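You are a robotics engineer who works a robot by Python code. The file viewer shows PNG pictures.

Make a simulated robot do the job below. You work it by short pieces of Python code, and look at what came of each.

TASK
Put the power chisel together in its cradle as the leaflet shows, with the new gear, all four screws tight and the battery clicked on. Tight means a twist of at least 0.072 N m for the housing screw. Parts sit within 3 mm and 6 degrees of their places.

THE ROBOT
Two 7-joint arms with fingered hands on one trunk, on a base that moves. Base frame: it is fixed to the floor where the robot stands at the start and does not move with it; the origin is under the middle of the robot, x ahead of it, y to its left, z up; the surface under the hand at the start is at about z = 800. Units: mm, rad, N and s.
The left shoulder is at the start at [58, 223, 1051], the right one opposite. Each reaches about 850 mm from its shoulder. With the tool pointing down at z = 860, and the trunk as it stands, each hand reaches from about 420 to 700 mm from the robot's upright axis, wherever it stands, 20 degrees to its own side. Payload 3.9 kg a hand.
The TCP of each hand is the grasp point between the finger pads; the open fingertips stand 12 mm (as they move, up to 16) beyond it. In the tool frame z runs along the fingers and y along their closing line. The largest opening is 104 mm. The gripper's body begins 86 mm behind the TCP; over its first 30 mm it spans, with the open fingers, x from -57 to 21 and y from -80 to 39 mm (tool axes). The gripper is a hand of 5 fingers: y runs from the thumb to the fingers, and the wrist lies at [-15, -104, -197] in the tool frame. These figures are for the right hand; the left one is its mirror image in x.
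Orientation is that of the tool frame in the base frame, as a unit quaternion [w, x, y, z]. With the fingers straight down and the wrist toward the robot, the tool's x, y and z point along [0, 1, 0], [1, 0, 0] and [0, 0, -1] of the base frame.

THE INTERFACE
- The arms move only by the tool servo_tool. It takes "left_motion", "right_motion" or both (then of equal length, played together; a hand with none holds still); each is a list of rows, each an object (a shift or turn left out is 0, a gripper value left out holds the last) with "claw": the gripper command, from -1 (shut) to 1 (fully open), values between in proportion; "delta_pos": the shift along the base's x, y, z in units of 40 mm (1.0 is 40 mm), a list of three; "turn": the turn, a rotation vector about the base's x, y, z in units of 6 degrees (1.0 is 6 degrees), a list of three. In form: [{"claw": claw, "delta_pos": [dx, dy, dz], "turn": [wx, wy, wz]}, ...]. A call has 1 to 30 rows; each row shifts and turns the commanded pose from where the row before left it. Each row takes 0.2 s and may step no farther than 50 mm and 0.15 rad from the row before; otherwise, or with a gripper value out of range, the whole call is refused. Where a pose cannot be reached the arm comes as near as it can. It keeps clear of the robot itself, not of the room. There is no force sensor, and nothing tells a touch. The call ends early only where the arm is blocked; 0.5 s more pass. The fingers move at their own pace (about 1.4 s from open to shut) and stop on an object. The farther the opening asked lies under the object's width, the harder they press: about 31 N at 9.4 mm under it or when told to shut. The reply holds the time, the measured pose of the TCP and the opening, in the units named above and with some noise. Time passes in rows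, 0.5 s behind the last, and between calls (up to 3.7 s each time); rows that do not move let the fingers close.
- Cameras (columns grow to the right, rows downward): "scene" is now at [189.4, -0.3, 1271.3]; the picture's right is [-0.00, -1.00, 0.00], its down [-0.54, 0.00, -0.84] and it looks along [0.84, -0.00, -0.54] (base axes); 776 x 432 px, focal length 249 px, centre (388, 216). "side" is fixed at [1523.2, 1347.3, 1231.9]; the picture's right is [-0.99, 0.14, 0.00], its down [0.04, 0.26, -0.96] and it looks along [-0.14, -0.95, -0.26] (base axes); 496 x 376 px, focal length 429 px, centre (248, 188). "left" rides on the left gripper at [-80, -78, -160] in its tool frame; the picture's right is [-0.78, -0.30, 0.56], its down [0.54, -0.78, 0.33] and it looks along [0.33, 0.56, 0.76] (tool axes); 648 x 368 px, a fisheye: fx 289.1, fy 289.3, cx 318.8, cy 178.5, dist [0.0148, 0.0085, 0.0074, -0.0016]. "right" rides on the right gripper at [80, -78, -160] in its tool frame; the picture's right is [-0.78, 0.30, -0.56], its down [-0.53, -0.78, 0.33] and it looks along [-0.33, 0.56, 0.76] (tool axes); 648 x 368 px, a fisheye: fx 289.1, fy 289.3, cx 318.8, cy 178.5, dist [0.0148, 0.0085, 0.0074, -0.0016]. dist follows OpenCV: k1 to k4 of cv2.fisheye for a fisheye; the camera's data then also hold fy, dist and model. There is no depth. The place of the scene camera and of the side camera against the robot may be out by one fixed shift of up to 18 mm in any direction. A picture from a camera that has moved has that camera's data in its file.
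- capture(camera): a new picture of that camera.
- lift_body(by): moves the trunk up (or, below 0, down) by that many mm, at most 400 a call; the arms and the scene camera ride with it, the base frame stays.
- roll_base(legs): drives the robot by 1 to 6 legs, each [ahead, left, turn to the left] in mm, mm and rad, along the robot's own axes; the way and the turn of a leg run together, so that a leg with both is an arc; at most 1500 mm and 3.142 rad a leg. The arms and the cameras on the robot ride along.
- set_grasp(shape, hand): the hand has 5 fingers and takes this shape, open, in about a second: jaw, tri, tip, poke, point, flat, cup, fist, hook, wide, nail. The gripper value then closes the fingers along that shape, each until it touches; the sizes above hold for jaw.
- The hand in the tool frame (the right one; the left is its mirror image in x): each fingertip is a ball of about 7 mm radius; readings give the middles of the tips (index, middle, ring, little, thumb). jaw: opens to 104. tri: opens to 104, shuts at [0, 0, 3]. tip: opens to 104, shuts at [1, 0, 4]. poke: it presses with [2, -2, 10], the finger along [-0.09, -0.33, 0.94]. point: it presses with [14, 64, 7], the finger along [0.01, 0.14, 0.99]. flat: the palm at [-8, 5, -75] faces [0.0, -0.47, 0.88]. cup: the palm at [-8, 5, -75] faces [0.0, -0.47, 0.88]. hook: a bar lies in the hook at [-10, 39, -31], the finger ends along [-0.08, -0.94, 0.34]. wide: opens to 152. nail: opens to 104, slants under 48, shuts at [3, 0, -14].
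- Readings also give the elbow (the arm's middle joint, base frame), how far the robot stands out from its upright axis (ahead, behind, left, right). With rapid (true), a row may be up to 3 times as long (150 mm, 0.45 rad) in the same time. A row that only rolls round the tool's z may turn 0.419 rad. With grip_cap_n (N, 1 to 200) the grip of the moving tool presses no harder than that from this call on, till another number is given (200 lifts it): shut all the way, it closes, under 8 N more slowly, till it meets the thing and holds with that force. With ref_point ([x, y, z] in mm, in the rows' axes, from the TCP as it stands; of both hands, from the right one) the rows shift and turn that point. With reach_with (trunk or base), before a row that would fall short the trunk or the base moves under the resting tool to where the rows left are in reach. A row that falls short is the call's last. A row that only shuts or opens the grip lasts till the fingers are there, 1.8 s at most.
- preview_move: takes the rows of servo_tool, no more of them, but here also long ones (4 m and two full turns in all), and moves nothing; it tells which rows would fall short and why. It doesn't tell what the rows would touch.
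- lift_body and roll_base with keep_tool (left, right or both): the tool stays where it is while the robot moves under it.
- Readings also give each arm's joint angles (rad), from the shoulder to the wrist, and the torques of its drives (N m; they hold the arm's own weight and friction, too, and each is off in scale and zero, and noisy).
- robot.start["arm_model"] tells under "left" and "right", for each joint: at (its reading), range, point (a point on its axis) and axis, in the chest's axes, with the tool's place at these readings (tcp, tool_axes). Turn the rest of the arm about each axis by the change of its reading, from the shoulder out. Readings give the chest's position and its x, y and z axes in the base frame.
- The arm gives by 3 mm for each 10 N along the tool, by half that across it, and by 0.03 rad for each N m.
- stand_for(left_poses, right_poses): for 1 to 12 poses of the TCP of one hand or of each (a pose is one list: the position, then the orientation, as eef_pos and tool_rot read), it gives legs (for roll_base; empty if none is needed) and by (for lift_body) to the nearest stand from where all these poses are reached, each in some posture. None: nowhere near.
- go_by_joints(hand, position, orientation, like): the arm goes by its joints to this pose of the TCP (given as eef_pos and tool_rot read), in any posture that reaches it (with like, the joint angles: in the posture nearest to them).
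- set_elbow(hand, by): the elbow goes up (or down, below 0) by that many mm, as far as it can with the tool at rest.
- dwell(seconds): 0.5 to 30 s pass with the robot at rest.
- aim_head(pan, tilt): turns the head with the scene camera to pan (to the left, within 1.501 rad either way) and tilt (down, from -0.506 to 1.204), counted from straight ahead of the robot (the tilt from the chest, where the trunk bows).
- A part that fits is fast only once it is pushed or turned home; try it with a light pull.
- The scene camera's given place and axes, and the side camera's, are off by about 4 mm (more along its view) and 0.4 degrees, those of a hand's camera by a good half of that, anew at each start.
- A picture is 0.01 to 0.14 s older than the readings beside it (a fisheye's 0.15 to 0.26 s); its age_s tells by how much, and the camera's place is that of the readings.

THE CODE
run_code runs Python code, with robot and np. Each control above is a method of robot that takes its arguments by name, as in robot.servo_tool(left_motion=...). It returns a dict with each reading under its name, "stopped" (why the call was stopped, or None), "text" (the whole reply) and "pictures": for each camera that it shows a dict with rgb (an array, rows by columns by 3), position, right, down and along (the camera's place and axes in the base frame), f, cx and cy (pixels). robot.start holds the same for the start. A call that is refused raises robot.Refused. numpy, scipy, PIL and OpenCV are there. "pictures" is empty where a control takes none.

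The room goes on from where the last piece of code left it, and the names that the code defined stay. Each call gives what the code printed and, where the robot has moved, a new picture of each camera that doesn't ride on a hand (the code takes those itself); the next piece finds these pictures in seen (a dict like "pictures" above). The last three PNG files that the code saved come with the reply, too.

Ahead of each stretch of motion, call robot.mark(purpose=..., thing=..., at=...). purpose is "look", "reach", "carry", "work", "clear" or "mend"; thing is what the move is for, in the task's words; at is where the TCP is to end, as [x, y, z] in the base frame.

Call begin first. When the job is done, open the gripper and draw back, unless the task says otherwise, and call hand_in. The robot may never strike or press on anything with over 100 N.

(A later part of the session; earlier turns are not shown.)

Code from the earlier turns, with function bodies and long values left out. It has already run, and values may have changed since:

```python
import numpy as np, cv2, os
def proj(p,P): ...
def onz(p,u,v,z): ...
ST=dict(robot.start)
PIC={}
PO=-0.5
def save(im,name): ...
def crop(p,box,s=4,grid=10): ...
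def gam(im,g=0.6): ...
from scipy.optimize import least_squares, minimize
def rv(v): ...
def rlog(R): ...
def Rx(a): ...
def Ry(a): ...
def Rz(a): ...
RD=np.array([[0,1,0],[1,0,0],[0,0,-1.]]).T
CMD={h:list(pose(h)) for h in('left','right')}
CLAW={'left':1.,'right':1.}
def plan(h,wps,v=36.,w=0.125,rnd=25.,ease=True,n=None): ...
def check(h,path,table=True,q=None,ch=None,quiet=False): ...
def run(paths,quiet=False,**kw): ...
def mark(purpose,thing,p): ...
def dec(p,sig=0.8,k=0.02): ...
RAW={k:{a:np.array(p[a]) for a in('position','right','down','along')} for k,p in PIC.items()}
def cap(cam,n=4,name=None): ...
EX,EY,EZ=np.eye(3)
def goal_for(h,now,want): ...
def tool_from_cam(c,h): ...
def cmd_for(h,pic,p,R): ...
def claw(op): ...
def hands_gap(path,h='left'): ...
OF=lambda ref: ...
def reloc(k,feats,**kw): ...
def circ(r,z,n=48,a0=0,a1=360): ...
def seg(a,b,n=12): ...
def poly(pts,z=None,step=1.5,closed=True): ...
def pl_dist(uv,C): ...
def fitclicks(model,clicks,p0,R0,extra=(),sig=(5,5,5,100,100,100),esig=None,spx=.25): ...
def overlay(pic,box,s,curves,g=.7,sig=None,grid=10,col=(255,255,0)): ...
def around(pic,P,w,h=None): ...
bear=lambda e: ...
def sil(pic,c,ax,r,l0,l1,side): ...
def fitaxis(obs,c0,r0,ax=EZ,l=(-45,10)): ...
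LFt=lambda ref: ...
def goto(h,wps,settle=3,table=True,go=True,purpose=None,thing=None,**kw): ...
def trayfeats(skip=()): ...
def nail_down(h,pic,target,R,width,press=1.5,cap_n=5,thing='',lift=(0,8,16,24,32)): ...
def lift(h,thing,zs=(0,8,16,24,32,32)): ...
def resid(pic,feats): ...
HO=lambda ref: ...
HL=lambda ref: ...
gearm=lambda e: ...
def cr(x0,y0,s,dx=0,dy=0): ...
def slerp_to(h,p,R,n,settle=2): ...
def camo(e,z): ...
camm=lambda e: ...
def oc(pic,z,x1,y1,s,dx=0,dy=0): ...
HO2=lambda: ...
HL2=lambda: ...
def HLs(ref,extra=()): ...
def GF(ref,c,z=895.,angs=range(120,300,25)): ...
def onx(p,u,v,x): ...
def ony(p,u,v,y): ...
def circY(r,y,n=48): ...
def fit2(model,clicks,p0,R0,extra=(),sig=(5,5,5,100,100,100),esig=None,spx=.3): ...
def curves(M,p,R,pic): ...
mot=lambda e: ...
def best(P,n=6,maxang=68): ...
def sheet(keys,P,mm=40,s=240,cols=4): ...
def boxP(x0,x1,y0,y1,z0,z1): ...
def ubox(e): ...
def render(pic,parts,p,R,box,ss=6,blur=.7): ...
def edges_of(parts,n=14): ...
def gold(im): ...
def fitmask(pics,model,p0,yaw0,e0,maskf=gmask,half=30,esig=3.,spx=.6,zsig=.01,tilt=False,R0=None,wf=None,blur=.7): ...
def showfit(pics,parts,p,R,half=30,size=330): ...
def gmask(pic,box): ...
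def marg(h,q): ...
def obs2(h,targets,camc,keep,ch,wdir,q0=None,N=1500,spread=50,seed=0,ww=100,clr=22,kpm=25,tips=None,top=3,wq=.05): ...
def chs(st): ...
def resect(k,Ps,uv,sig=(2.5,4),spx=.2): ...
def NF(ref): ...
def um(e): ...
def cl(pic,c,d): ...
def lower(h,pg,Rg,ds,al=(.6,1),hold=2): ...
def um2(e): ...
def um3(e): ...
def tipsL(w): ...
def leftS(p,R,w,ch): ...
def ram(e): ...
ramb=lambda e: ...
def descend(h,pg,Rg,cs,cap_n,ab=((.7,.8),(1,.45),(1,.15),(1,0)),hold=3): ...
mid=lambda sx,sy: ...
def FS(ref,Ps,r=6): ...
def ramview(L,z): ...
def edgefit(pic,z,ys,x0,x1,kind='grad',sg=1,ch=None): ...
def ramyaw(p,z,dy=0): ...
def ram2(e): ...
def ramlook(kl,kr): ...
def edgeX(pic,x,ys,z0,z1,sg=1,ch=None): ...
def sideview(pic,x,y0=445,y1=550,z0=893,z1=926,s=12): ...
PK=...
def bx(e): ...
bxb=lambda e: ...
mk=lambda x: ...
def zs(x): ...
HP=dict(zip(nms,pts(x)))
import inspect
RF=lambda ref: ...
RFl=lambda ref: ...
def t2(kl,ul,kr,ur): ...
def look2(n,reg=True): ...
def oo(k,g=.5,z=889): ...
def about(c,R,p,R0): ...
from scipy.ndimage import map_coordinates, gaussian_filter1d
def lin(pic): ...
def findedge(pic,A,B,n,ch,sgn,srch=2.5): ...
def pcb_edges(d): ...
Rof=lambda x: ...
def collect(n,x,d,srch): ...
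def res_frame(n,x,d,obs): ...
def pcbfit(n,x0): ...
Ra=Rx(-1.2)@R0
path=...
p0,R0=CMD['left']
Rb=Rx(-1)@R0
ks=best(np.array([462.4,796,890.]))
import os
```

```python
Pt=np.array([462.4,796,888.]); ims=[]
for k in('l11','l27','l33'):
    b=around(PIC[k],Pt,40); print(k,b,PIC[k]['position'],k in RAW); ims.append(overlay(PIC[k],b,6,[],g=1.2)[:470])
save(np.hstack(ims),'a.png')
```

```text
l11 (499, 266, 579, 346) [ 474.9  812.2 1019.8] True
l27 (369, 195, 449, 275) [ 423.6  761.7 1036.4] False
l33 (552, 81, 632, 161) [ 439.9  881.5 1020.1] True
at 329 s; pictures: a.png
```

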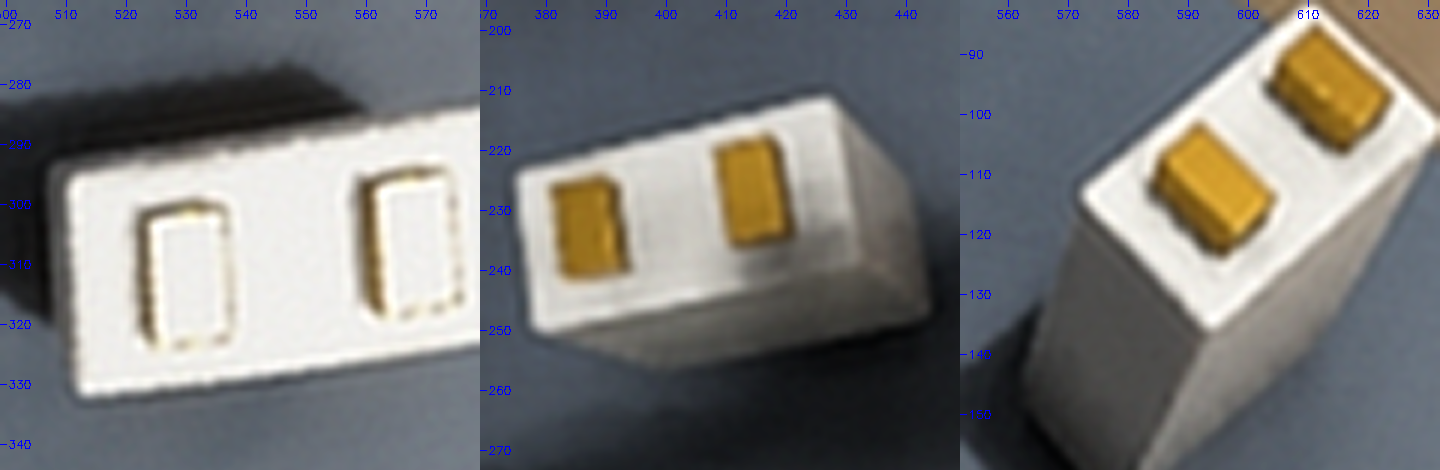

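```python
c11=cr(499,266,6); c27=cr(369,195,6,480); c33=cr(552,81,6,960)
for k,c,pts in (('l11',c11,[(68,172),(78,397)]),('l27',c27,[(517,175),(533,330),(828,97),(857,265)]),('l33',c33,[(1081,192),(1212,328),(1440,125)])):
    print(k,[onz(PIC[k],*q,902).round(1).tolist() for q in c(pts)])
ck=cl(PIC['l11'],c11,dict(tfr=(68,172),tnr=(78,397)))+cl(PIC['l27'],c27,dict(tfr=(517,175),tnr=(533,330),tff=(828,97),tnf=(857,265),bnf=(930,313),bnr=(665,370),bff=(905,180)))+cl(PIC['l33'],c33,dict(tfr=(1081,192),tnr=(1212,328),tnf=(1440,125),bfr=(1025,385)))
pT,RT,eT=fit2(bx,ck,np.array([462.4,796,868.5]),Rz(-6),extra=(14,28,34),esig=(1,1,3),sig=(5,5,2,5,5,100),spx=.7)
```

```text
l11 [[471.1, 807.6, 902.0], [457.2, 809.5, 902.0]]
l27 [[470.5, 808.5, 902.0], [457.1, 810.4, 902.0], [466.9, 781.0, 902.0], [453.2, 782.9, 902.0]]
l33 [[469.3, 808.2, 902.0], [455.7, 809.9, 902.0], [452.2, 783.1, 902.0]]
fit [461.62, 795.3, 869.25] turn [-0.1  0.  -1.6] extra [13.72, 27.11, 32.5] sd [0.21, 0.16, 0.74] [0.3 0.3 0.5] rms [1.74, 1.15, 0.93, 1.2, 0.48, 0.27, 0.52, 0.25, 0.07, 1.45, 1.44, 1.31, 1.56]
at 329 s; pictures: none, as the robot has not moved
```

```python
Rg=Rz(-7.6)@RD; pinch=np.array([461.6,795.3,891.8]); pg=pinch-Rg@np.array([.3,-1.0,3.5]); print(pg)
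p0,R0=CMD['left']; sv=([p0.copy(),R0.copy()],CLAW['left'])
wps=[(p0+[0,0,28],R0,claw(16)),(np.array([190,760,955.]),R0,claw(22)),(pg+[-40,0,48],Rg,claw(27)),(pg+[0,0,24],Rg,claw(27))]
CLAW['left']=claw(14); path=plan('left',wps); path+=[path[-1]]*4; CLAW['left']=sv[1]
q=check('left',path); print(hands_gap(path,'left'))
Rpl=Rz(-89.6)@RD; ppl=np.array([109.6,764.1,889+22.5+6])-Rpl@np.array([.3,-1,3.5])
CMD['left']=[pg+[0,0,10],Rg]; path2=plan('left',[(pg+[-30,0,60],Rg,-1),(ppl+[20,10,35],Rpl,-1),(ppl,Rpl,-1)]); CMD['left']=sv[0]
q2=check('left',path2,q=q); print(np.degrees(robot.start['arm_model']['left']['range']).round(0).tolist())
```

```text
[462.6 794.9 895.3]
left 16 rows; ik err 0.0 q [  94.   54. -113.   79.   57.  -57.   80.] {'cradle': (19.0, 4, 0), 'lid': (29.0, 16, 9), 'table': (47.0, 4, 11)}
66
left 16 rows; ik err 0.0 q [  96.   62. -118.  131.   51.  -40.   42.] {'cradle': (17.0, 4, 15), 'lid': (33.0, 16, 0), 'table': (44.0, 4, 0)}
[[-66.0, 170.0], [-23.0, 147.0], [-147.0, 147.0], [2.0, 144.0], [-164.0, 164.0], [-115.0, 115.0], [-172.0, 172.0]]
at 329 s; pictures: none, as the robot has not moved
```

```python
mark('clear','PCB',p0+[0,0,28])
run({'left':[(p0+[0,0,2],R0,claw(12)),(p0+[0,0,3],R0,claw(14))]},grip_cap_n=40,quiet=True)
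print(ST['left_fingertips'])
path=goto('left',wps,settle=4,purpose='reach',thing='terminal')
cap('left',6,'l108');cap('right',8,'r108'); reloc('r108',RF('r83'),sig=(1.5,3))
save(overlay(PIC['l108'],(280,170,420,300),8,[pT+np.atleast_2d(v)@RT.T for k,v in bx(eT).items() if k[0] in'tb'],g=1,col=(255,0,0)),'a.png')
save(overlay(PIC['r108'],(10,170,190,350),6,[]),'b.png'); print(ST['left_fingertips'],tool_from_cam(PIC['l108'],'left')[0])
```

```text
[[-8.4, 10.9, 3.7], [7.8, 9.3, 4.5], [25.4, -5.1, -66.4], [37.3, -6.0, -69.7], [0.9, -12.3, 2.8]]
left 16 rows; ik err 0.0 q [  94.   54. -113.   79.   57.  -57.   80.] {'cradle': (21.0, 4, 0), 'lid': (28.0, 16, 9), 'table': (47.0, 4, 11)}
left at [464.6 796.3 919.7] rot [ 0.2 -0.1 -7.4] err [2.  1.5 0.4] [0.2, -0.11, 0.2] open 28.0 q [  95.   55. -114.   80.   57.  -58.   80.] elbow [ 242. 1088. 1218.] t 333.8
localize 15 of 16 med 0.08 max 0.18 shift [ 0.5 -0.6 -0.8] mrad [ 0.4 -2.5  1.4]
[[-7.8, 21.2, 4.3], [8.7, 19.5, 3.7], [25.1, -7.1, -55.7], [36.8, -8.0, -61.6], [0.1, -21.3, 3.4]] [465.  797.3 918.6]
at 334 s; pictures: scene, side, a.png, b.png
```

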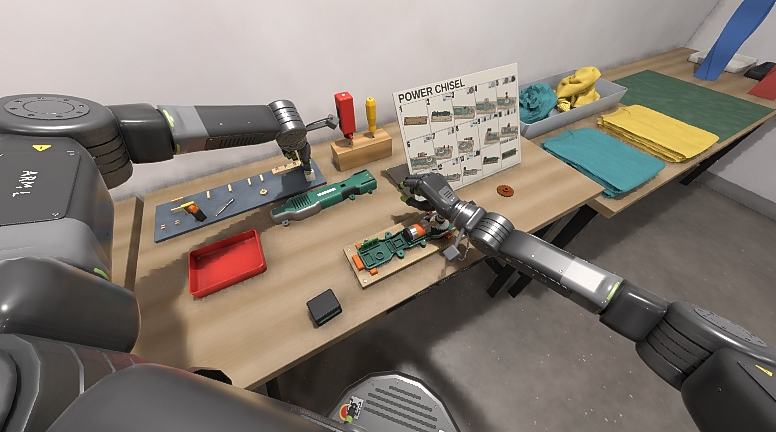

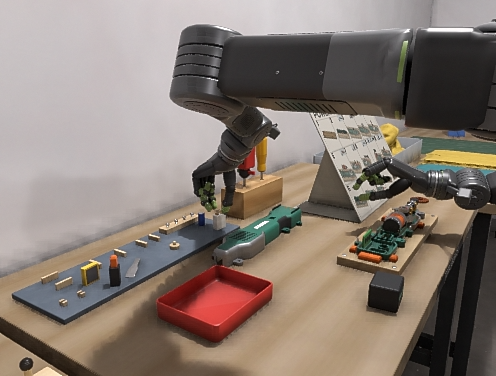

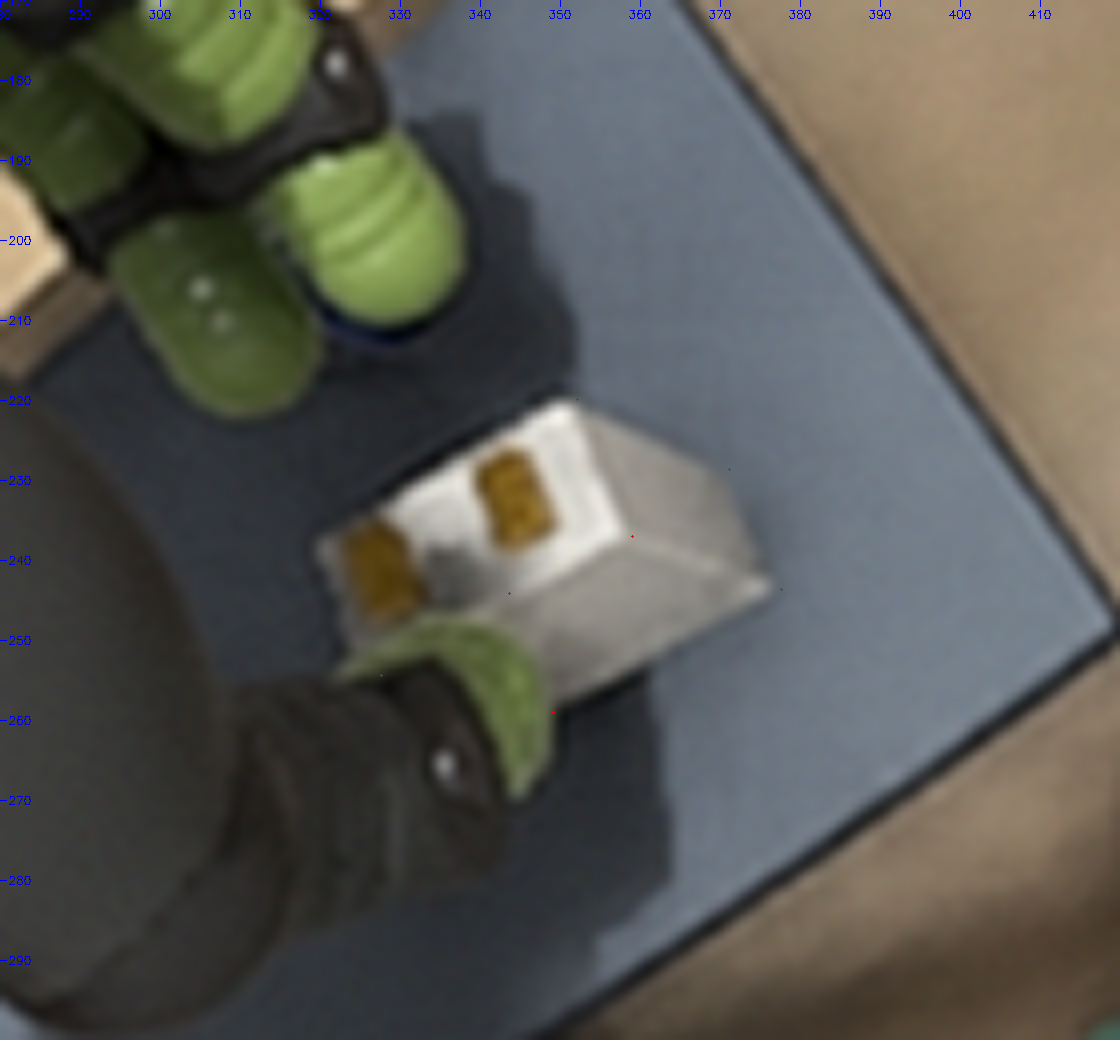

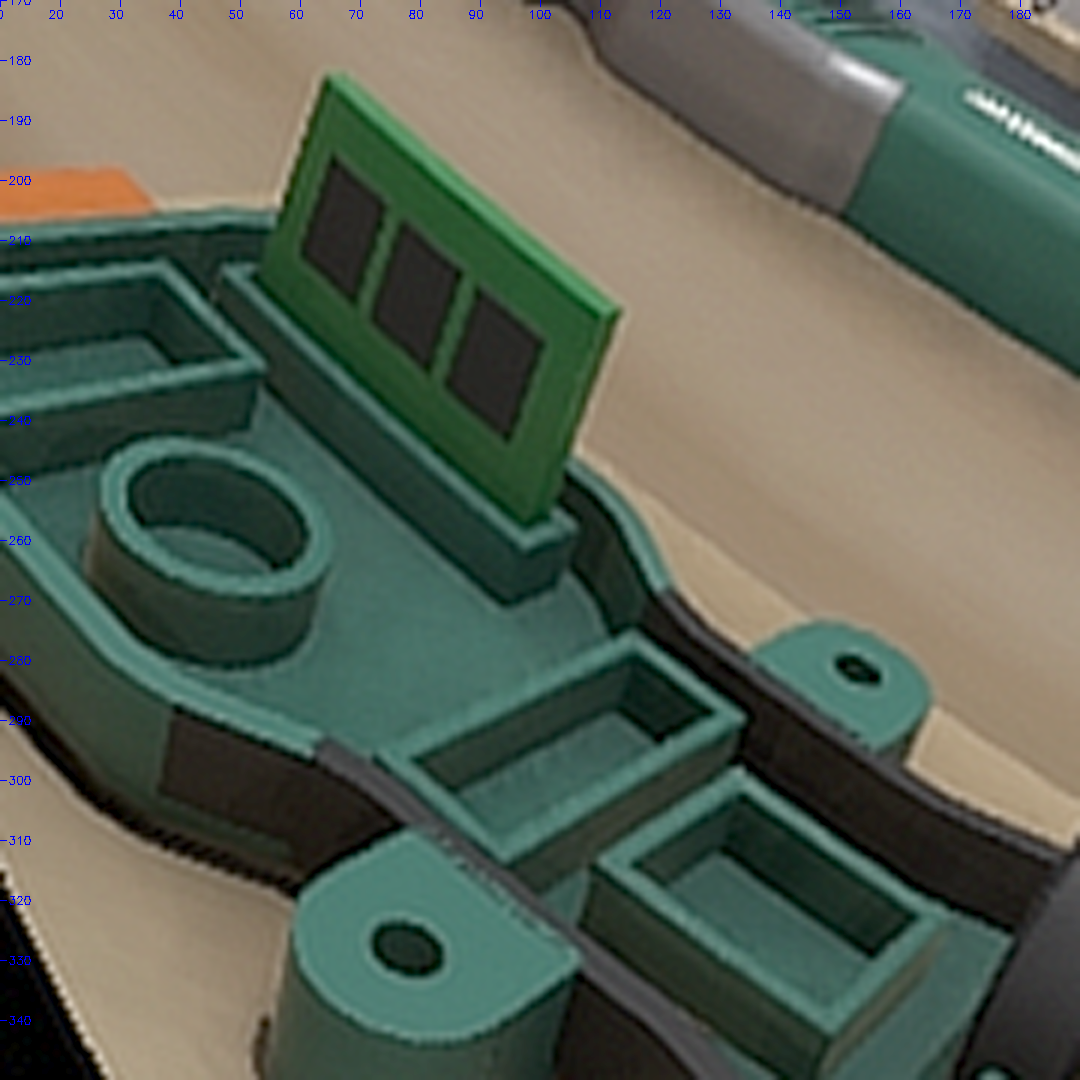

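```python
c=cr(280,170,8)
ck=cl(PIC['l108'],c,dict(tff=(570,398),tnf=(625,538),tfr=(315,542),bnf=(772,588),bff=(725,470)))
p1,R1,e1=fit2(bx,ck,pT,RT,extra=eT,esig=(.2,.2,.5),sig=(4,4,.7,3,3,30),spx=.4)
yaw=np.degrees(rlog(R1))[2]; Rg=Rz(yaw)@RD
want=np.r_[p1[:2],p1[2]+22.5]-Rg@np.array([.3,-.9,3.5])
pg,Rg=cmd_for('left',PIC['l108'],want,Rg); pg[2]-=.8; print(want,pg,np.degrees(rlog(Rg@RD.T)))
mark('reach','terminal',pg)
descend('left',pg,Rg,(27,26,24,22),12)
cap('left',6,'l109')
lift('left','terminal',(0,6,14,22,22))
cap('left',6,'l110')
save(np.hstack([gam(crop(dec(PIC[k],1.),(290,180,400,290),6),1) for k in('l109','l110')]),'a.png')
```

```text
fit [462.0, 795.95, 869.59] turn [ 0.  -0.  -0.3] extra [13.71, 27.3, 32.71] sd [0.38, 0.3, 0.73] [0.2 0.2 0.6] rms [0.18, 0.23, 0.88, 0.25, 0.23]
[462.9 795.5 895.6] [460.4 793.1 895.5] [-0.2  0.  -8.1]
left at [461.4 794.9 895.1] rot [ 0.3  0.  -8. ] err [ 1.   1.8 -0.4] [0.49, -0.03, 0.07] open 9.6 q [  93.   53. -115.   79.   56.  -55.   82.] elbow [ 244. 1076. 1209.] t 336.8
[[-9.2, 11.4, 4.1], [7.8, 12.5, 4.4], [24.9, -6.2, -62.6], [35.7, -7.7, -68.8], [-0.2, -12.8, 3.3]]
left at [460.4 794.  917.8] rot [ 0.2  0.1 -7.9] err [-0.1  0.9  0.3] [0.39, 0.02, 0.18] open 9.6 q [  95.   54. -114.   80.   57.  -58.   80.] elbow [ 240. 1086. 1218.] t 338.0
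[[-9.2, 11.4, 4.1], [7.8, 12.5, 4.4], [24.5, -4.8, -64.6], [36.9, -5.5, -69.9], [-0.2, -12.8, 3.3]]
at 338 s; pictures: scene, side, a.png
```

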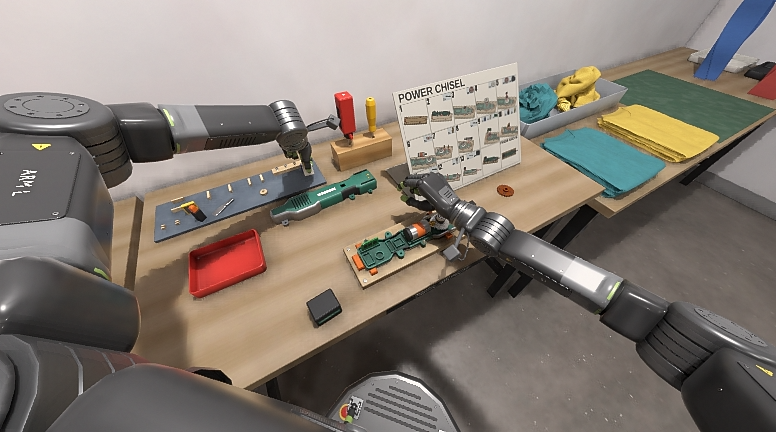

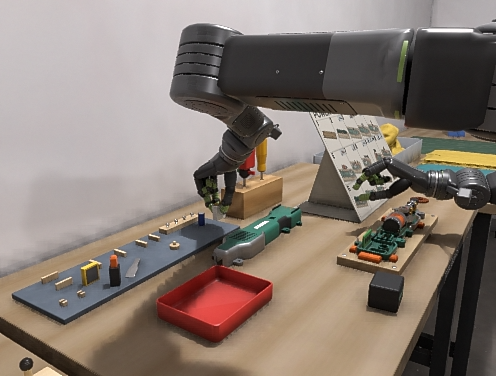

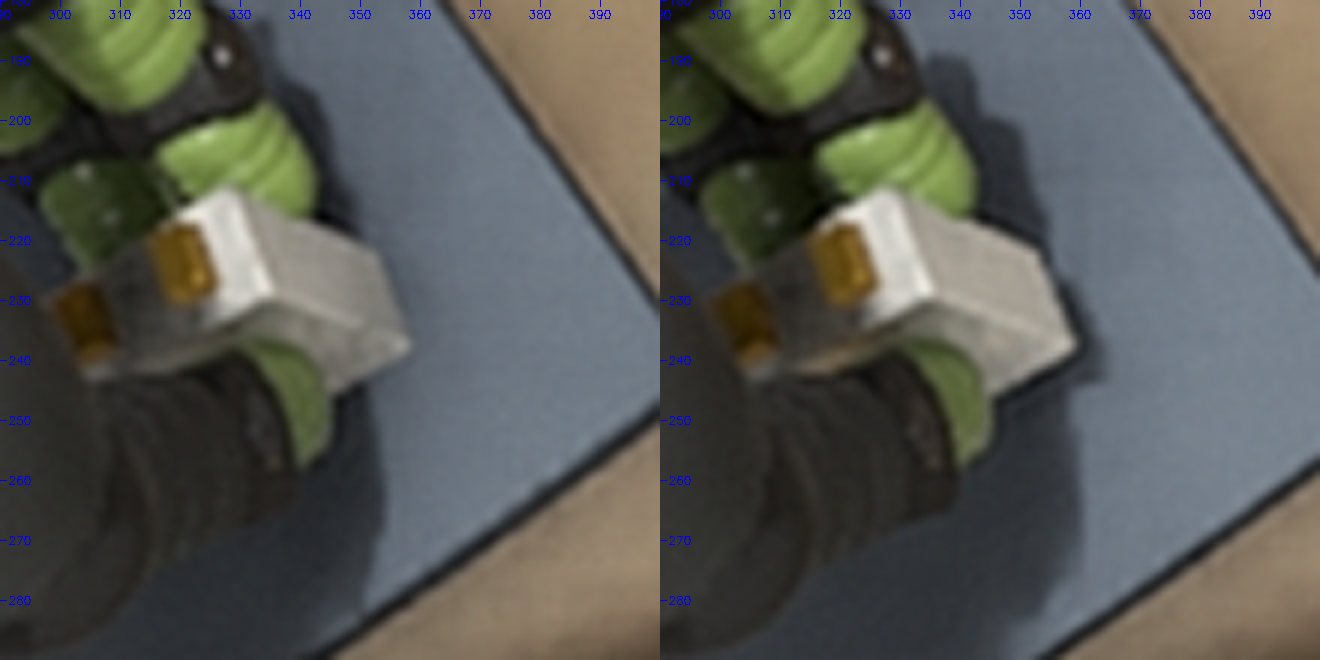

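```python
def ridge(pic,A,B,z,w=2.6,n=7):
    A=np.array(A,float);B=np.array(B,float); t=(B-A)/np.linalg.norm(B-A); nn=np.array([-t[1],t[0]]); g=lin(pic)[...,1]; s=np.arange(-w,w+.01,.05); out=[]
    for P in np.linspace(A,B,n):
        vs=[]
        for k in(-1,0,1):
            Q=np.c_[P+k*t+s[:,None]*nn,np.full(len(s),z)]; uv=proj(pic,Q)+PO; vs.append(map_coordinates(g,[uv[:,1],uv[:,0]],order=3))
        v=gaussian_filter1d(np.mean(vs,0),3); dv=np.gradient(v); a=dv[:len(s)//2+15].argmax(); b=dv[len(s)//2-15:].argmin()+len(s)//2-15
        out.append([*(P+nn*(s[a]+s[b])/2),s[b]-s[a]])
    return np.array(out)
def pocket(pic,c,sx,sy,z=889.1,m=2.5):
    x0,x1,y0,y1=c[0]-sx/2,c[0]+sx/2,c[1]-sy/2,c[1]+sy/2; r={}
    for nm,A,B,ax in(('n',(x0,y0+m),(x0,y1-m),0),('f',(x1,y0+m),(x1,y1-m),0),('F',(x0+m,y0),(x1-m,y0),1),('r',(x0+m,y1),(x1-m,y1),1)):
        o=ridge(pic,A,B,z); sl=np.degrees(np.polyfit(o[:,1-ax],o[:,ax],1)[0])*(1 if ax else -1); r[nm]=(round(float(np.median(o[:,ax])),2),round(float(np.median(o[:,2])),1),round(float(sl),1))
    print(r,'centre',round((r['n'][0]+r['f'][0])/2,2),round((r['F'][0]+r['r'][0])/2,2),'size',round(r['f'][0]-r['n'][0],2),round(r['r'][0]-r['F'][0],2))
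for nm,c,sx,sy in(('pcb',(136.2,747.1),6.8,46.8),('ter',(109.5,764),31.1,17),('fil',(115.4,702.1),33.1,11.6),('sw',(115.5,680.4),18.2,20.6)):
    for k in('r83','r108','l87','l107'):
        if nm=='pcb' and k!='r83': continue
        print(nm,k,end=' '); pocket(PIC[k],c,sx,sy)
Rpl=Rz(-89.6)@RD; ppl=np.array([109.6,764.1,889+22.5+5])-Rpl@np.array([.3,-.6,3.5])
p0=CMD['left'][0]
wps=[(p0+[-25,0,35],CMD['left'][1],-1),(ppl+[40,12,34],Rz(-80)@RD,-1),(ppl+[5,2,22],Rpl,-1),(ppl,Rpl,-1)]
path=goto('left',wps,settle=5,go=False); print(hands_gap(path,'left'),ppl)
```

```text
pcb r83 {'n': (132.8, 1.7, 0.3), 'f': (139.65, 1.8, 0.3), 'F': (723.95, 1.6, 1.7), 'r': (770.5, 1.9, 6.1)} centre 136.23 747.23 size 6.85 46.55
ter r83 {'n': (94.03, 1.1, -6.4), 'f': (124.63, 1.7, 0.4), 'F': (755.2, 1.7, 1.2), 'r': (772.0, 1.7, 1.9)} centre 109.33 763.6 size 30.6 16.8
ter r108 {'n': (94.25, 1.1, -7.0), 'f': (124.55, 1.8, -0.4), 'F': (755.3, 1.6, 1.0), 'r': (772.0, 1.8, 2.2)} centre 109.4 763.65 size 30.3 16.7
ter l87 {'n': (93.5, 2.2, -0.6), 'f': (124.33, 2.2, -1.5), 'F': (755.83, 2.0, 1.7), 'r': (772.67, 2.0, 0.7)} centre 108.91 764.25 size 30.83 16.84
ter l107 {'n': (93.28, 3.1, -3.1), 'f': (124.58, 1.9, -1.0), 'F': (756.0, 2.0, 1.3), 'r': (772.85, 2.2, 0.9)} centre 108.93 764.42 size 31.3 16.85
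fil r83 {'n': (99.2, 1.5, 0.3), 'f': (131.98, 1.6, 0.4), 'F': (696.35, 1.5, 1.0), 'r': (708.12, 1.6, 0.9)} centre 115.59 702.24 size 32.78 11.77
fil r108 {'n': (99.25, 1.5, -0.1), 'f': (131.9, 1.6, -0.3), 'F': (696.38, 1.5, 0.9), 'r': (708.05, 1.5, 0.9)} centre 115.58 702.21 size 32.65 11.67
fil l87 {'n': (99.28, 1.6, 1.7), 'f': (131.9, 1.9, 0.9), 'F': (696.6, 1.6, 0.8), 'r': (708.42, 1.7, 0.9)} centre 115.59 702.51 size 32.62 11.82
fil l107 {'n': (99.43, 1.6, 0.6), 'f': (132.13, 1.8, 0.6), 'F': (696.7, 1.5, 0.7), 'r': (708.57, 1.7, 0.9)} centre 115.78 702.63 size 32.7 11.87
sw r83 {'n': (106.23, 1.7, 0.5), 'f': (125.12, 1.6, 0.6), 'F': (670.12, 1.4, 1.4), 'r': (690.75, 1.5, 1.0)} centre 115.68 680.43 size 18.89 20.63
sw r108 {'n': (106.23, 1.6, 0.5), 'f': (125.1, 1.7, 0.5), 'F': (670.15, 1.4, 1.1), 'r': (690.75, 1.5, 0.8)} centre 115.66 680.45 size 18.87 20.6
sw l87 {'n': (106.3, 1.6, 0.7), 'f': (125.17, 1.8, 0.8), 'F': (670.08, 1.2, 1.6), 'r': (691.07, 1.5, 1.0)} centre 115.73 680.58 size 18.87 20.99
sw l107 {'n': (106.53, 1.6, 0.7), 'f': (125.42, 1.7, 0.8), 'F': (670.2, 1.4, 1.0), 'r': (691.12, 1.5, 1.0)} centre 115.97 680.66 size 18.89 20.92
left 20 rows; ik err 0.0 q [  98.   62. -119.  132.   51.  -40.   43.] {'cradle': (16.0, 4, 14), 'lid': (31.0, 16, 0), 'table': (48.0, 4, 14)}
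91 [109.3 763.5 920. ]
at 338 s; pictures: none, as the robot has not moved
```

```python
PK['ter']=np.array([109.15,763.95,881.]);PK['fil']=np.array([115.6,702.35,881.]);PK['sw']=np.array([115.7,680.5,881.])
ppl=np.array([108.2,763.,919.])
wps=[(p0+[-25,0,35],CMD['left'][1],-1),(ppl+[40,12,36],Rz(-80)@RD,-1),(ppl+[4,2,24],Rpl,-1),(ppl,Rpl,-1)]
path=goto('left',wps,settle=5,purpose='carry',thing='terminal')
cap('left',6,'l111');cap('right',8,'r111'); reloc('r111',RF('r83'),sig=(1.5,3))
save(overlay(PIC['l111'],(300,130,460,280),7,[np.array(list(HP.values()))],col=(255,0,0),g=.8),'a.png')
save(overlay(PIC['r111'],(0,150,90,260),10,[],g=.7),'b.png'); print(ST['left_fingertips'],tool_from_cam(PIC['l111'],'left')[0])
```

```text
left 20 rows; ik err 0.0 q [  98.   62. -119.  132.   50.  -40.   43.] {'cradle': (15.0, 4, 14), 'lid': (31.0, 16, 0), 'table': (47.0, 4, 14)}
left at [107.7 763.4 920.6] rot [  0.2  -0.2 -89.7] err [-0.5  0.4  1.6] [-0.02, -0.26, -0.14] open 9.6 q [  97.   62. -118.  132.   50.  -40.   43.] elbow [ 232. 1130. 1222.] t 342.1
localize 12 of 16 med 0.06 max 1.04 shift [ 0.5 -0.7 -0.6] mrad [ 1.3 -1.5  1.7]
[[-8.3, 12.3, 4.6], [9.3, 11.7, 3.3], [24.9, -4.1, -65.7], [36.9, -5.5, -69.9], [-1.0, -13.5, 3.1]] [108.8 761.6 920.6]
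at 342 s; pictures: scene, side, a.png, b.png
```

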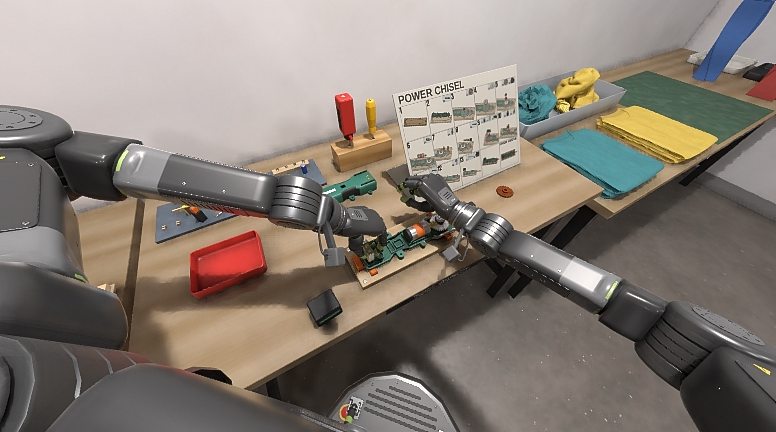

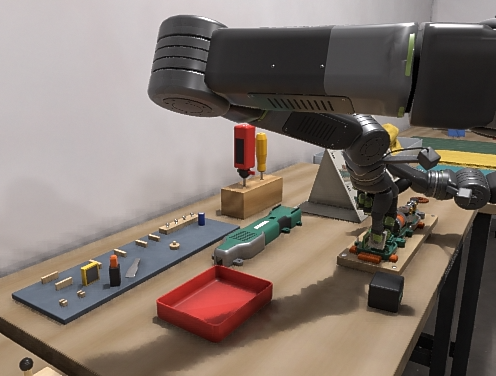

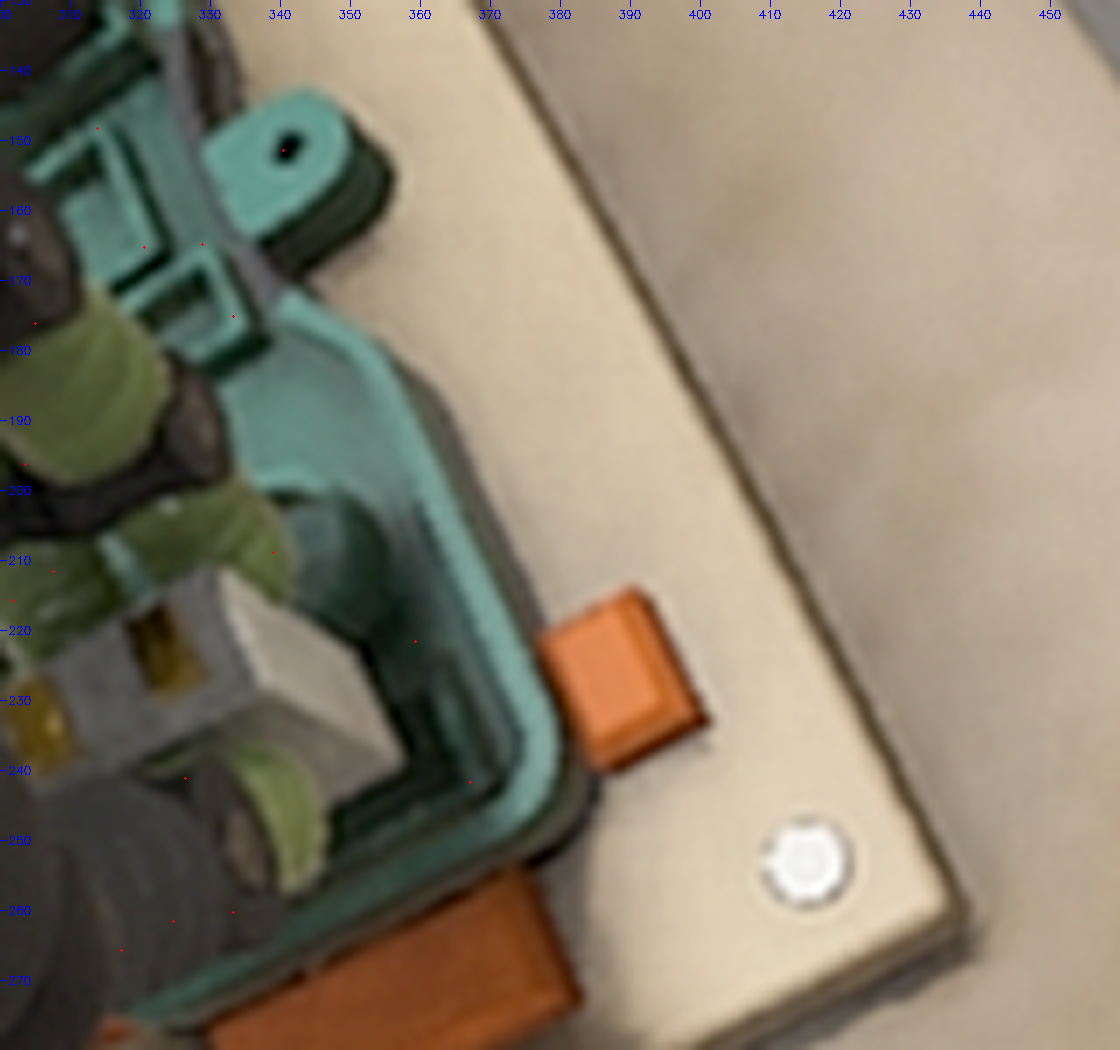

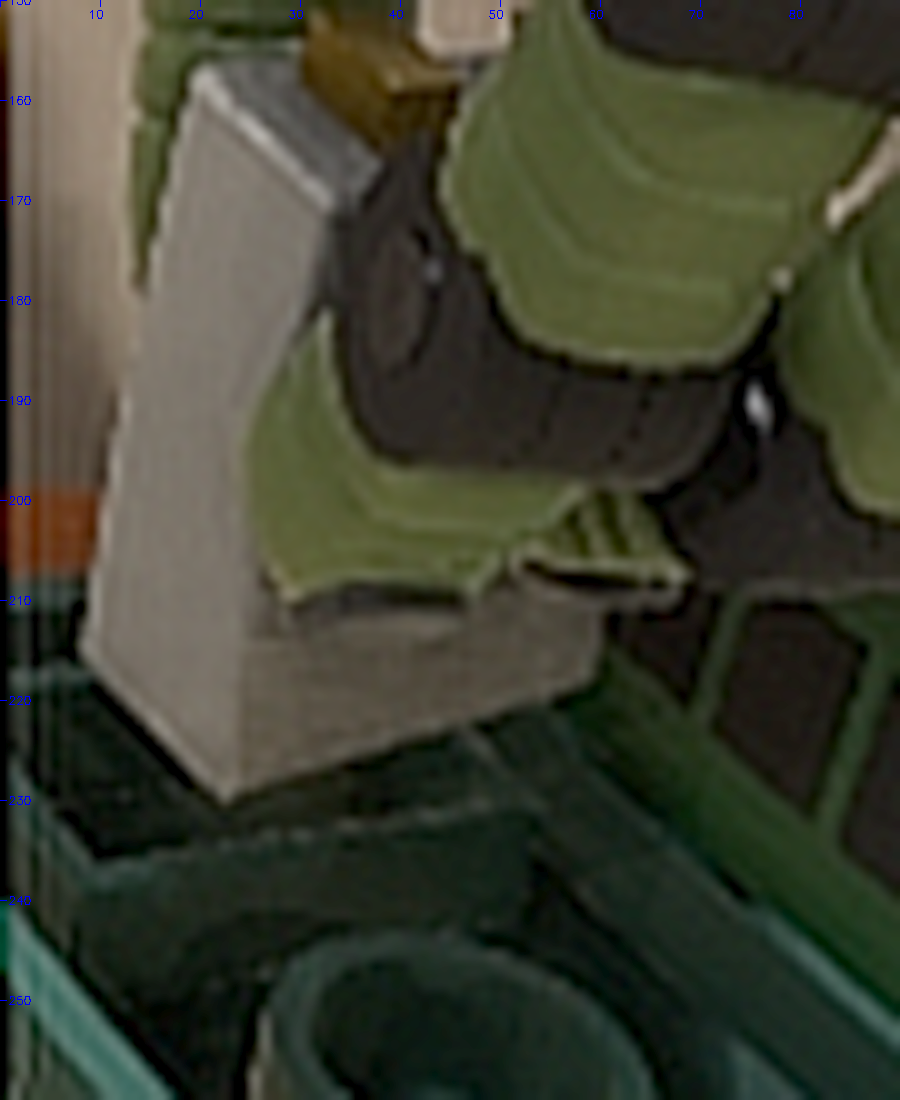

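```python
RFb=lambda ref:[(PIC[ref],np.array(P,float),EY,EX,6) for P in [HP[k] for k in('hn','fil_nf','fil_nr','sw_nf','sw_nr')]+[[86,718,891],[80,740,891],[81,772,891],[95,780,891],[76,690,891]]]
reloc('l111',RFb('l87'),sig=(1.5,3))
cL=cr(300,130,7); cR=cr(0,150,10)
ck=cl(PIC['r111'],cR,dict(tnr=(195,70),tnf=(340,205),bnr=(82,657),bnf=(225,803),bff=(597,682)))+[(PIC['r111'],'vff',cR([(602,625)]))]
ck+=cl(PIC['l111'],cL,dict(tnf=(220,567),tnr=(262,698),bnr=(407,757),bnf=(350,640)))
pT,RT,e=fit2(bx,ck,np.array([110,763,894.]),np.eye(3),extra=(27.4,13.7,32.6),esig=(.3,.3,.5),spx=.3)
M=bx(e); cur=[pT+np.atleast_2d(M[k])@RT.T for k in M if k[0] in 'tb']+[np.array(list(HP.values()))]
save(np.hstack([overlay(PIC['l111'],(295,195,385,275),8,cur,col=(255,0,0)),overlay(PIC['r111'],(0,150,80,250),7,cur,col=(255,0,0))[:640]]),'a.png')
print(tool_from_cam(PIC['l111'],'left')[0],np.degrees(rlog(tool_from_cam(PIC['l111'],'left')[1]@Rpl.T)))
```

```text
localize: too few 1
fit [113.09, 761.39, 895.11] turn [-2.  -5.   4.3] extra [27.49, 14.02, 32.42] sd [0.2, 0.25, 0.16] [0.4 0.4 0.7] rms [0.78, 0.26, 0.5, 0.2, 0.66, 0.55, 1.97, 0.43, 1.27, 1.32]
[108.8 761.6 920.6] [ 0.1 -0.3 -0.1]
at 342 s; pictures: a.png
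```

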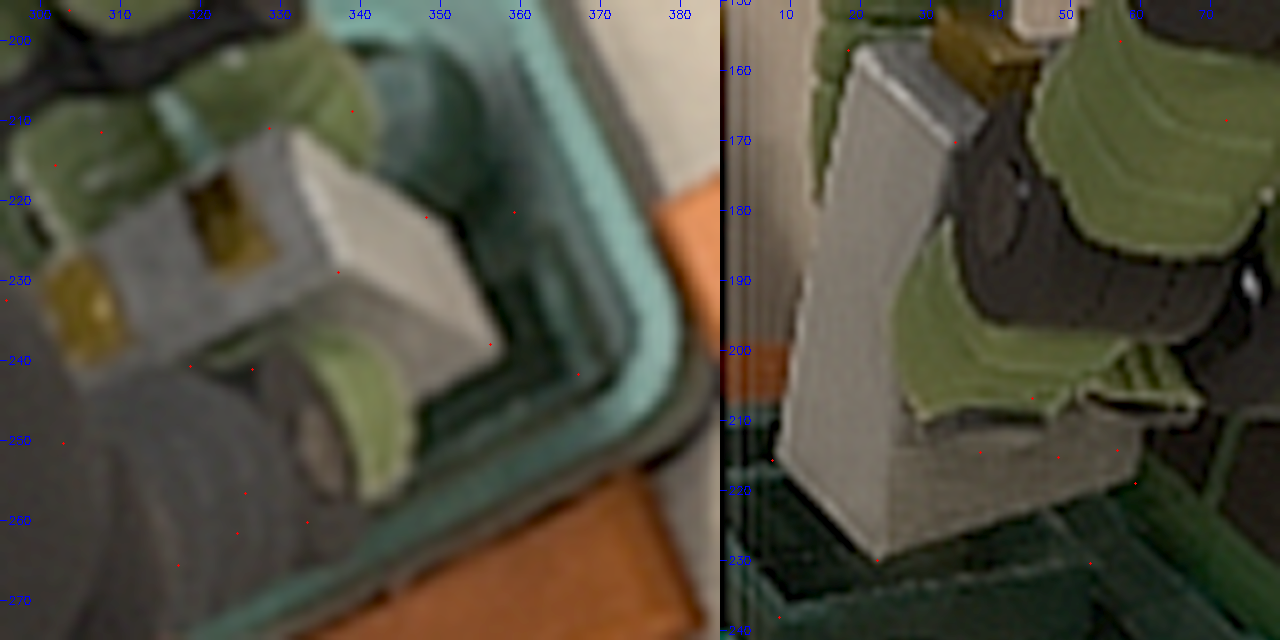

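```python
SP={'ter':(30.7,16.8),'fil':(32.7,11.8),'sw':(18.9,20.75)}
def pc(nm,sx,sy): return np.r_[PK[nm][:2],889.1]+Rz(.7)@np.array([sx*SP[nm][0]/2,sy*SP[nm][1]/2,0])
for nm in SP:
    for a,sx in(('n',-1),('f',1)):
        for b,sy in(('f',-1),('r',1)): HP[nm+'_'+a+b]=pc(nm,sx,sy)
save(overlay(PIC['l111'],(305,135,385,255),9,[np.array(list(HP.values()))],col=(255,0,0),g=.6),'a.png')
print(onz(PIC['l87'],*cr(320,170,8)([(998,812)])[0],891),onz(PIC['r83'],78,329.2,891))
```

```text
[ 83.7 692.2 891. ] [ 84.  692.5 891. ]
at 342 s; pictures: a.png
```

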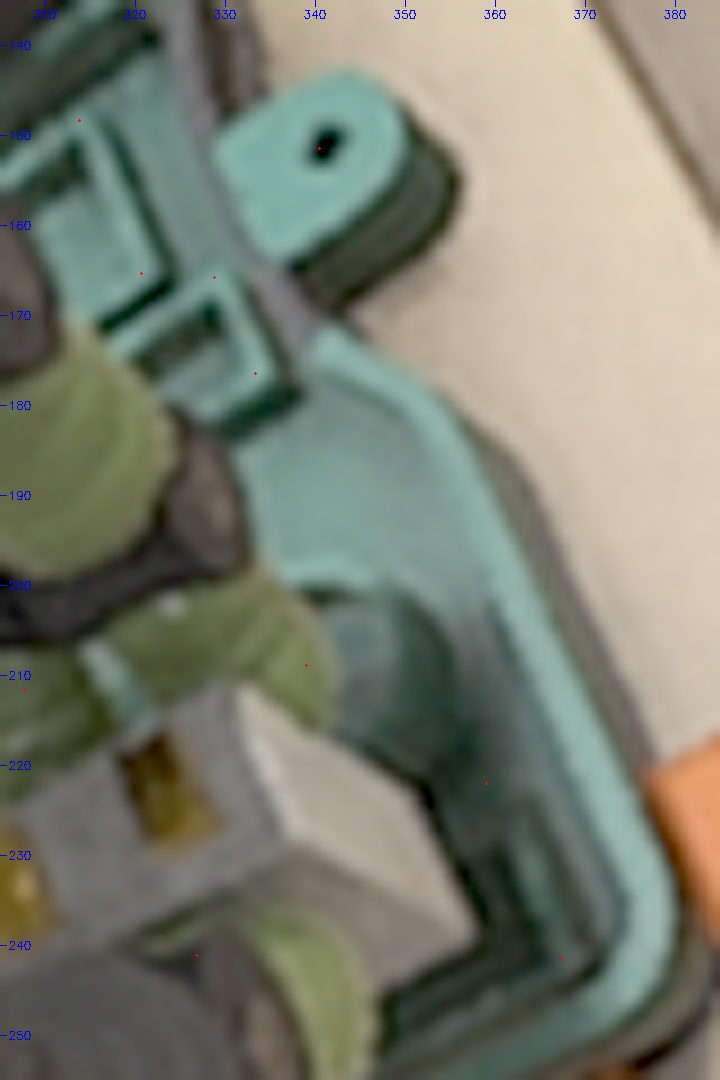

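```python
c=cr(305,135,9)
resect('l111',[HP[k] for k in('hn','sw_nf','sw_nr','fil_nf','fil_nr','ter_nr')],c([(326,145),(88,118),(149,270),(224,276),(267,375),(567,957)]),sig=(1.5,3),spx=.35)
def findedge2(pic,A,B,n,srch):
    im=lin(pic); P=np.linspace(A,B,n); uv=proj(pic,P); t=uv[-1]-uv[0]; t/=np.linalg.norm(t); nn=np.array([t[1],-t[0]]); s=np.arange(-srch-1.5,srch+1.51,.1); out=[]
    for u in uv:
        v=np.mean([np.stack([map_coordinates(im[...,j],[(u[1]+s*nn[1]+k*t[1]+PO),(u[0]+s*nn[0]+k*t[0]+PO)],order=3,prefilter=False) for j in range(3)],-1) for k in(-.8,0,.8)],0)
        d=np.linalg.norm(np.gradient(gaussian_filter1d(v,3,axis=0),axis=0),axis=1); e=d.copy(); e[:15]=0; e[-15:]=0; i=e.argmax()
        w=np.where(np.abs(s-s[i])<1.6,np.maximum(d-.55*d[i],0),0); out.append(u+nn*(w*s).sum()/(w.sum()+1e-12))
    return np.array(out)
def boxfit(spec,p,R,e,esig=(.1,.1,.2),sig=(3,3,3,60,60,60),model=None,srchs=(2.5,1.5,1.2),spx=.25,quiet=False):
    """spec: {picture:[(corner a, corner b, from, to)]}"""
    model=model or bx; e=np.array(e,float); p=np.array(p,float); x=np.zeros(6+len(e))
    def geo(x): return p+x[:3],rv(x[3:6]/1000)@R,model(e+x[6:])
    for s in srchs:
        pp,RR,M=geo(x); obs=[]
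        for k,es in spec.items():
            for a,b,f0,f1 in es:
                A,B=pp+RR@M[a],pp+RR@M[b]; A,B=A+f0*(B-A),A+f1*(B-A); L=np.linalg.norm(np.diff(proj(PIC[k],np.array([A,B])),axis=0))
                obs.append((k,a,b,f0,f1,findedge2(PIC[k],A,B,max(2,int(L/3)),s)))
        def f(x,raw=False):
            pp,RR,M=geo(x); r=[]
            for k,a,b,f0,f1,uv in obs:
                A,B=pp+RR@M[a],pp+RR@M[b]; r.append(pl_sd(uv,proj(PIC[k],np.linspace(A+(f0-.1)*(B-A),A+(f1+.1)*(B-A),2))))
            if raw: return r
            return np.r_[np.concatenate(r)/spx,x[:6]/np.array(sig),x[6:]/np.array(esig)]
        o=least_squares(f,x,loss='soft_l1'); x=o.x
    pp,RR,M=geo(x); sd=np.sqrt(np.diag(np.linalg.inv(o.jac.T@o.jac)))
    if not quiet: print('box',pp.round(2).tolist(),'rot',np.degrees(rlog(RR)).round(1).tolist(),'size',(e+x[6:]).round(2).tolist(),'sd',sd[:3].round(2).tolist(),np.degrees(sd[3:6]/1000).round(1).tolist(),'res',[round(float(r.mean()),1) for r in f(x,True)])
    return pp,RR,e+x[6:]
def pl_sd(uv,ab):
    t=ab[1]-ab[0]; t=t/np.linalg.norm(t); return (uv-ab[0])@np.array([t[1],-t[0]])
def wire(p,R,e):
    M=bx(e); ks=[('tnf','tnr'),('tnr','tfr'),('tfr','tff'),('tff','tnf'),('bnf','bnr'),('bnr','bfr'),('bfr','bff'),('bff','bnf')]+[('t'+a,'b'+a) for a in('nf','nr','ff','fr')]
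    return [p+np.linspace(M[a],M[b],7)@R.T for a,b in ks]
def specT(l,r): return {r:[('bnr','tnr',.25,.6),('bnr','bnf',.15,.85),('bnf','bff',.1,.9),('bff','tff',.05,.15),('bnf','tnf',.05,.25),('tnr','tnf',.15,.85)],l:[('tnf','bnf',.6,.9),('bnf','bnr',.15,.85),('bnr','bfr',.08,.3),('tnf','tff',.1,.7),('tnr','bnr',.15,.85),('tnf','tnr',.15,.85)]}
ck=cl(PIC['r111'],cR,dict(tnr=(195,70),tnf=(340,205),bnr=(82,657),bnf=(225,803),bff=(597,682)))+cl(PIC['l111'],cL,dict(tnf=(220,567),tnr=(262,698),bnr=(407,757),bnf=(350,640)))
pT,RT,e=fit2(bx,ck,np.array([110,763,894.]),np.eye(3),extra=(27.4,13.7,32.6),esig=(.3,.3,.5),spx=.3)
pT,RT,e=boxfit(specT('l111','r111'),pT,RT,(27.5,13.7,32.5),esig=(.3,.3,.4))
save(np.hstack([overlay(PIC['l111'],(295,195,385,275),8,wire(pT,RT,e),col=(255,0,0)),overlay(PIC['r111'],(0,150,80,250),7,wire(pT,RT,e),col=(255,0,0))[:640]]),'a.png')
```

```text
resect [ 0.3 -0.   0.3 -0.5 -0.5  1.7] [[0.1, 0.2], [-0.0, 0.1], [0.1, 0.1], [-0.2, -0.0], [-0.4, -0.4], [0.3, -0.0]]
fit [113.25, 761.17, 894.97] turn [-1.9 -4.6  3.1] extra [27.47, 13.97, 32.47] sd [0.19, 0.25, 0.15] [0.4 0.4 0.7] rms [0.28, 0.15, 0.24, 0.21, 1.2, 1.41, 0.35, 0.87, 0.69]
box [113.26, 761.94, 895.17] rot [-0.8, -5.5, 4.5] size [27.35, 13.57, 33.1] sd [0.13, 0.14, 0.09] [0.4, 0.3, 0.4] res [0.2, 0.1, -0.0, 0.1, -0.5, 0.1, 0.0, 0.1, 0.2, 0.2, 0.4, 0.1]
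at 342 s; pictures: a.png
```

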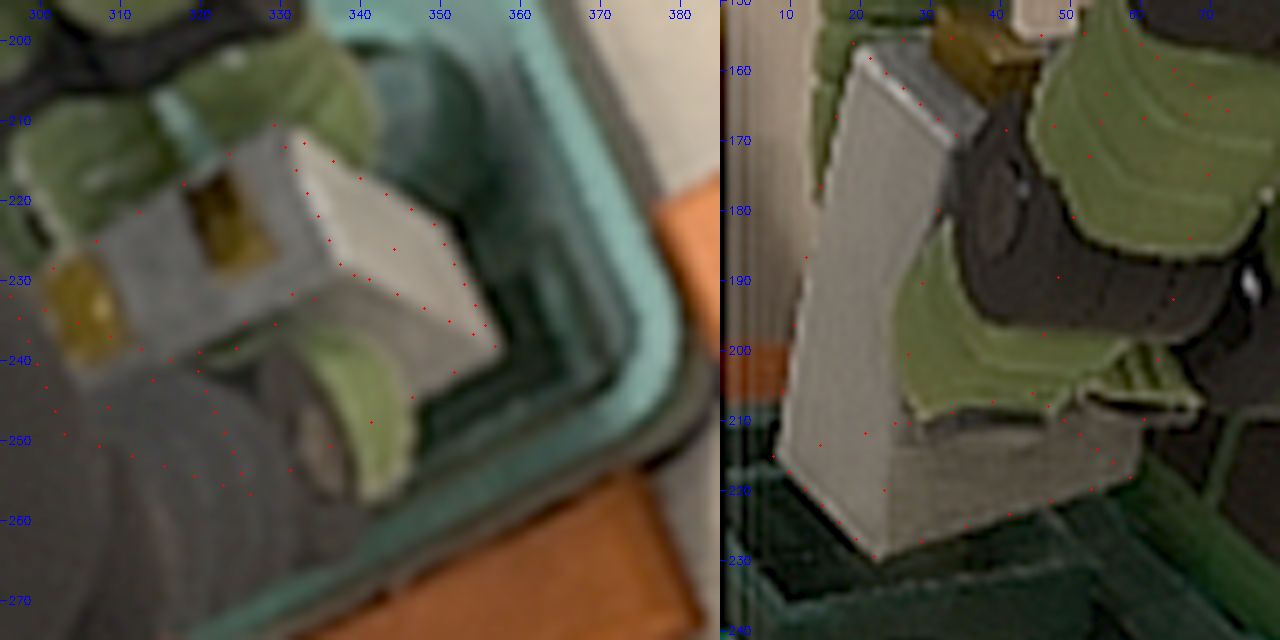

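```python
eT=np.array([27.4,13.7,32.7])
g,Rg2=goal_for('left',((pT+np.array([113.25,761.17,894.97]))/2,rv(np.radians([-1.3,-5.1,3.8]))),(np.array([109.2,763.95,891.2]),Rz(.7)))
print(g,np.degrees(rlog(Rg2@RD.T)))
mark('carry','terminal',g)
p0,R0=CMD['left']; pa=np.r_[g[:2],p0[2]]
run({'left':[((p0+pa)/2,rv(.5*rlog(Rg2@R0.T))@R0,-1),(pa,Rg2,-1),(pa*.6+g*.4,Rg2,-1),(pa*.25+g*.75,Rg2,-1),(g,Rg2,-1),(g,Rg2,-1)]})
RFc=lambda ref:[(PIC[ref],np.array(P,float),EY,EX,6) for P in [HP[k] for k in('hn','fil_nf','fil_nr','sw_nf','sw_nr')]+[[86,718,891],[84,772,891],[76,690,891],[92,779,891]]]+[(PIC[ref],onz(PIC[ref],*cr(300,130,7)([q])[0],z),EY,EX,7) for q,z in(((808,860),877),((625,600),886),((600,750),886),((520,885),886),((950,910),877))]
def look3(n,ref='l111',F=None):
    cap('left',6,'l%d'%n);cap('right',8,'r%d'%n)
    reloc('r%d'%n,RF('r83'),sig=(1.5,3)); reloc('l%d'%n,(F or RFc)(ref),sig=(1.5,3))
    print('tool',tool_from_cam(PIC['l%d'%n],'left')[0].round(2).tolist(),'cmd',CMD['left'][0].round(2).tolist(),ST['left_fingertips'])
look3(112)
pT,RT,e=boxfit(specT('l112','r112'),np.array([109.2,763.95,891.2]),Rz(.7),eT)
save(np.hstack([overlay(PIC['l112'],(295,195,385,275),8,wire(pT,RT,e),col=(255,0,0),g=.6),overlay(PIC['r112'],(0,160,80,252),7,wire(pT,RT,e),col=(255,0,0),g=.55)[:640]]),'a.png')
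```

```text
[106.4 765.1 915.5] [ -3.    5.1 -92.6]
left at [107.1 764.6 915.3] rot [ -3.1   5.  -92.7] err [ 0.8 -0.5 -0.2] [-0.07, 0.04, -0.05] open 9.6 q [  99.   62. -121.  128.   64.  -34.   31.] elbow [ 230. 1132. 1230.] t 343.5
localize 11 of 16 med 0.06 max 0.95 shift [ 0.5 -0.8 -0.4] mrad [ 1.1 -1.   2. ]
localize 13 of 14 med 0.44 max 0.6 shift [0.3 0.4 1.8] mrad [-2.2 -0.8  5.3]
tool [108.6, 764.35, 917.79] cmd [106.37, 765.08, 915.51] [[-8.3, 12.3, 4.6], [9.3, 11.7, 3.3], [24.9, -4.1, -65.7], [36.9, -5.5, -69.9], [-1.0, -13.5, 3.1]]
box [110.53, 764.69, 891.6] rot [0.7, -0.1, 1.2] size [27.42, 13.6, 32.9] sd [0.1, 0.14, 0.08] [0.4, 0.3, 0.3] res [-0.2, 0.0, 0.0, -0.1, -0.1, -0.0, 0.1, 0.4, 0.4, 0.1, -0.1, 0.2]
at 344 s; pictures: scene, side, a.png
```

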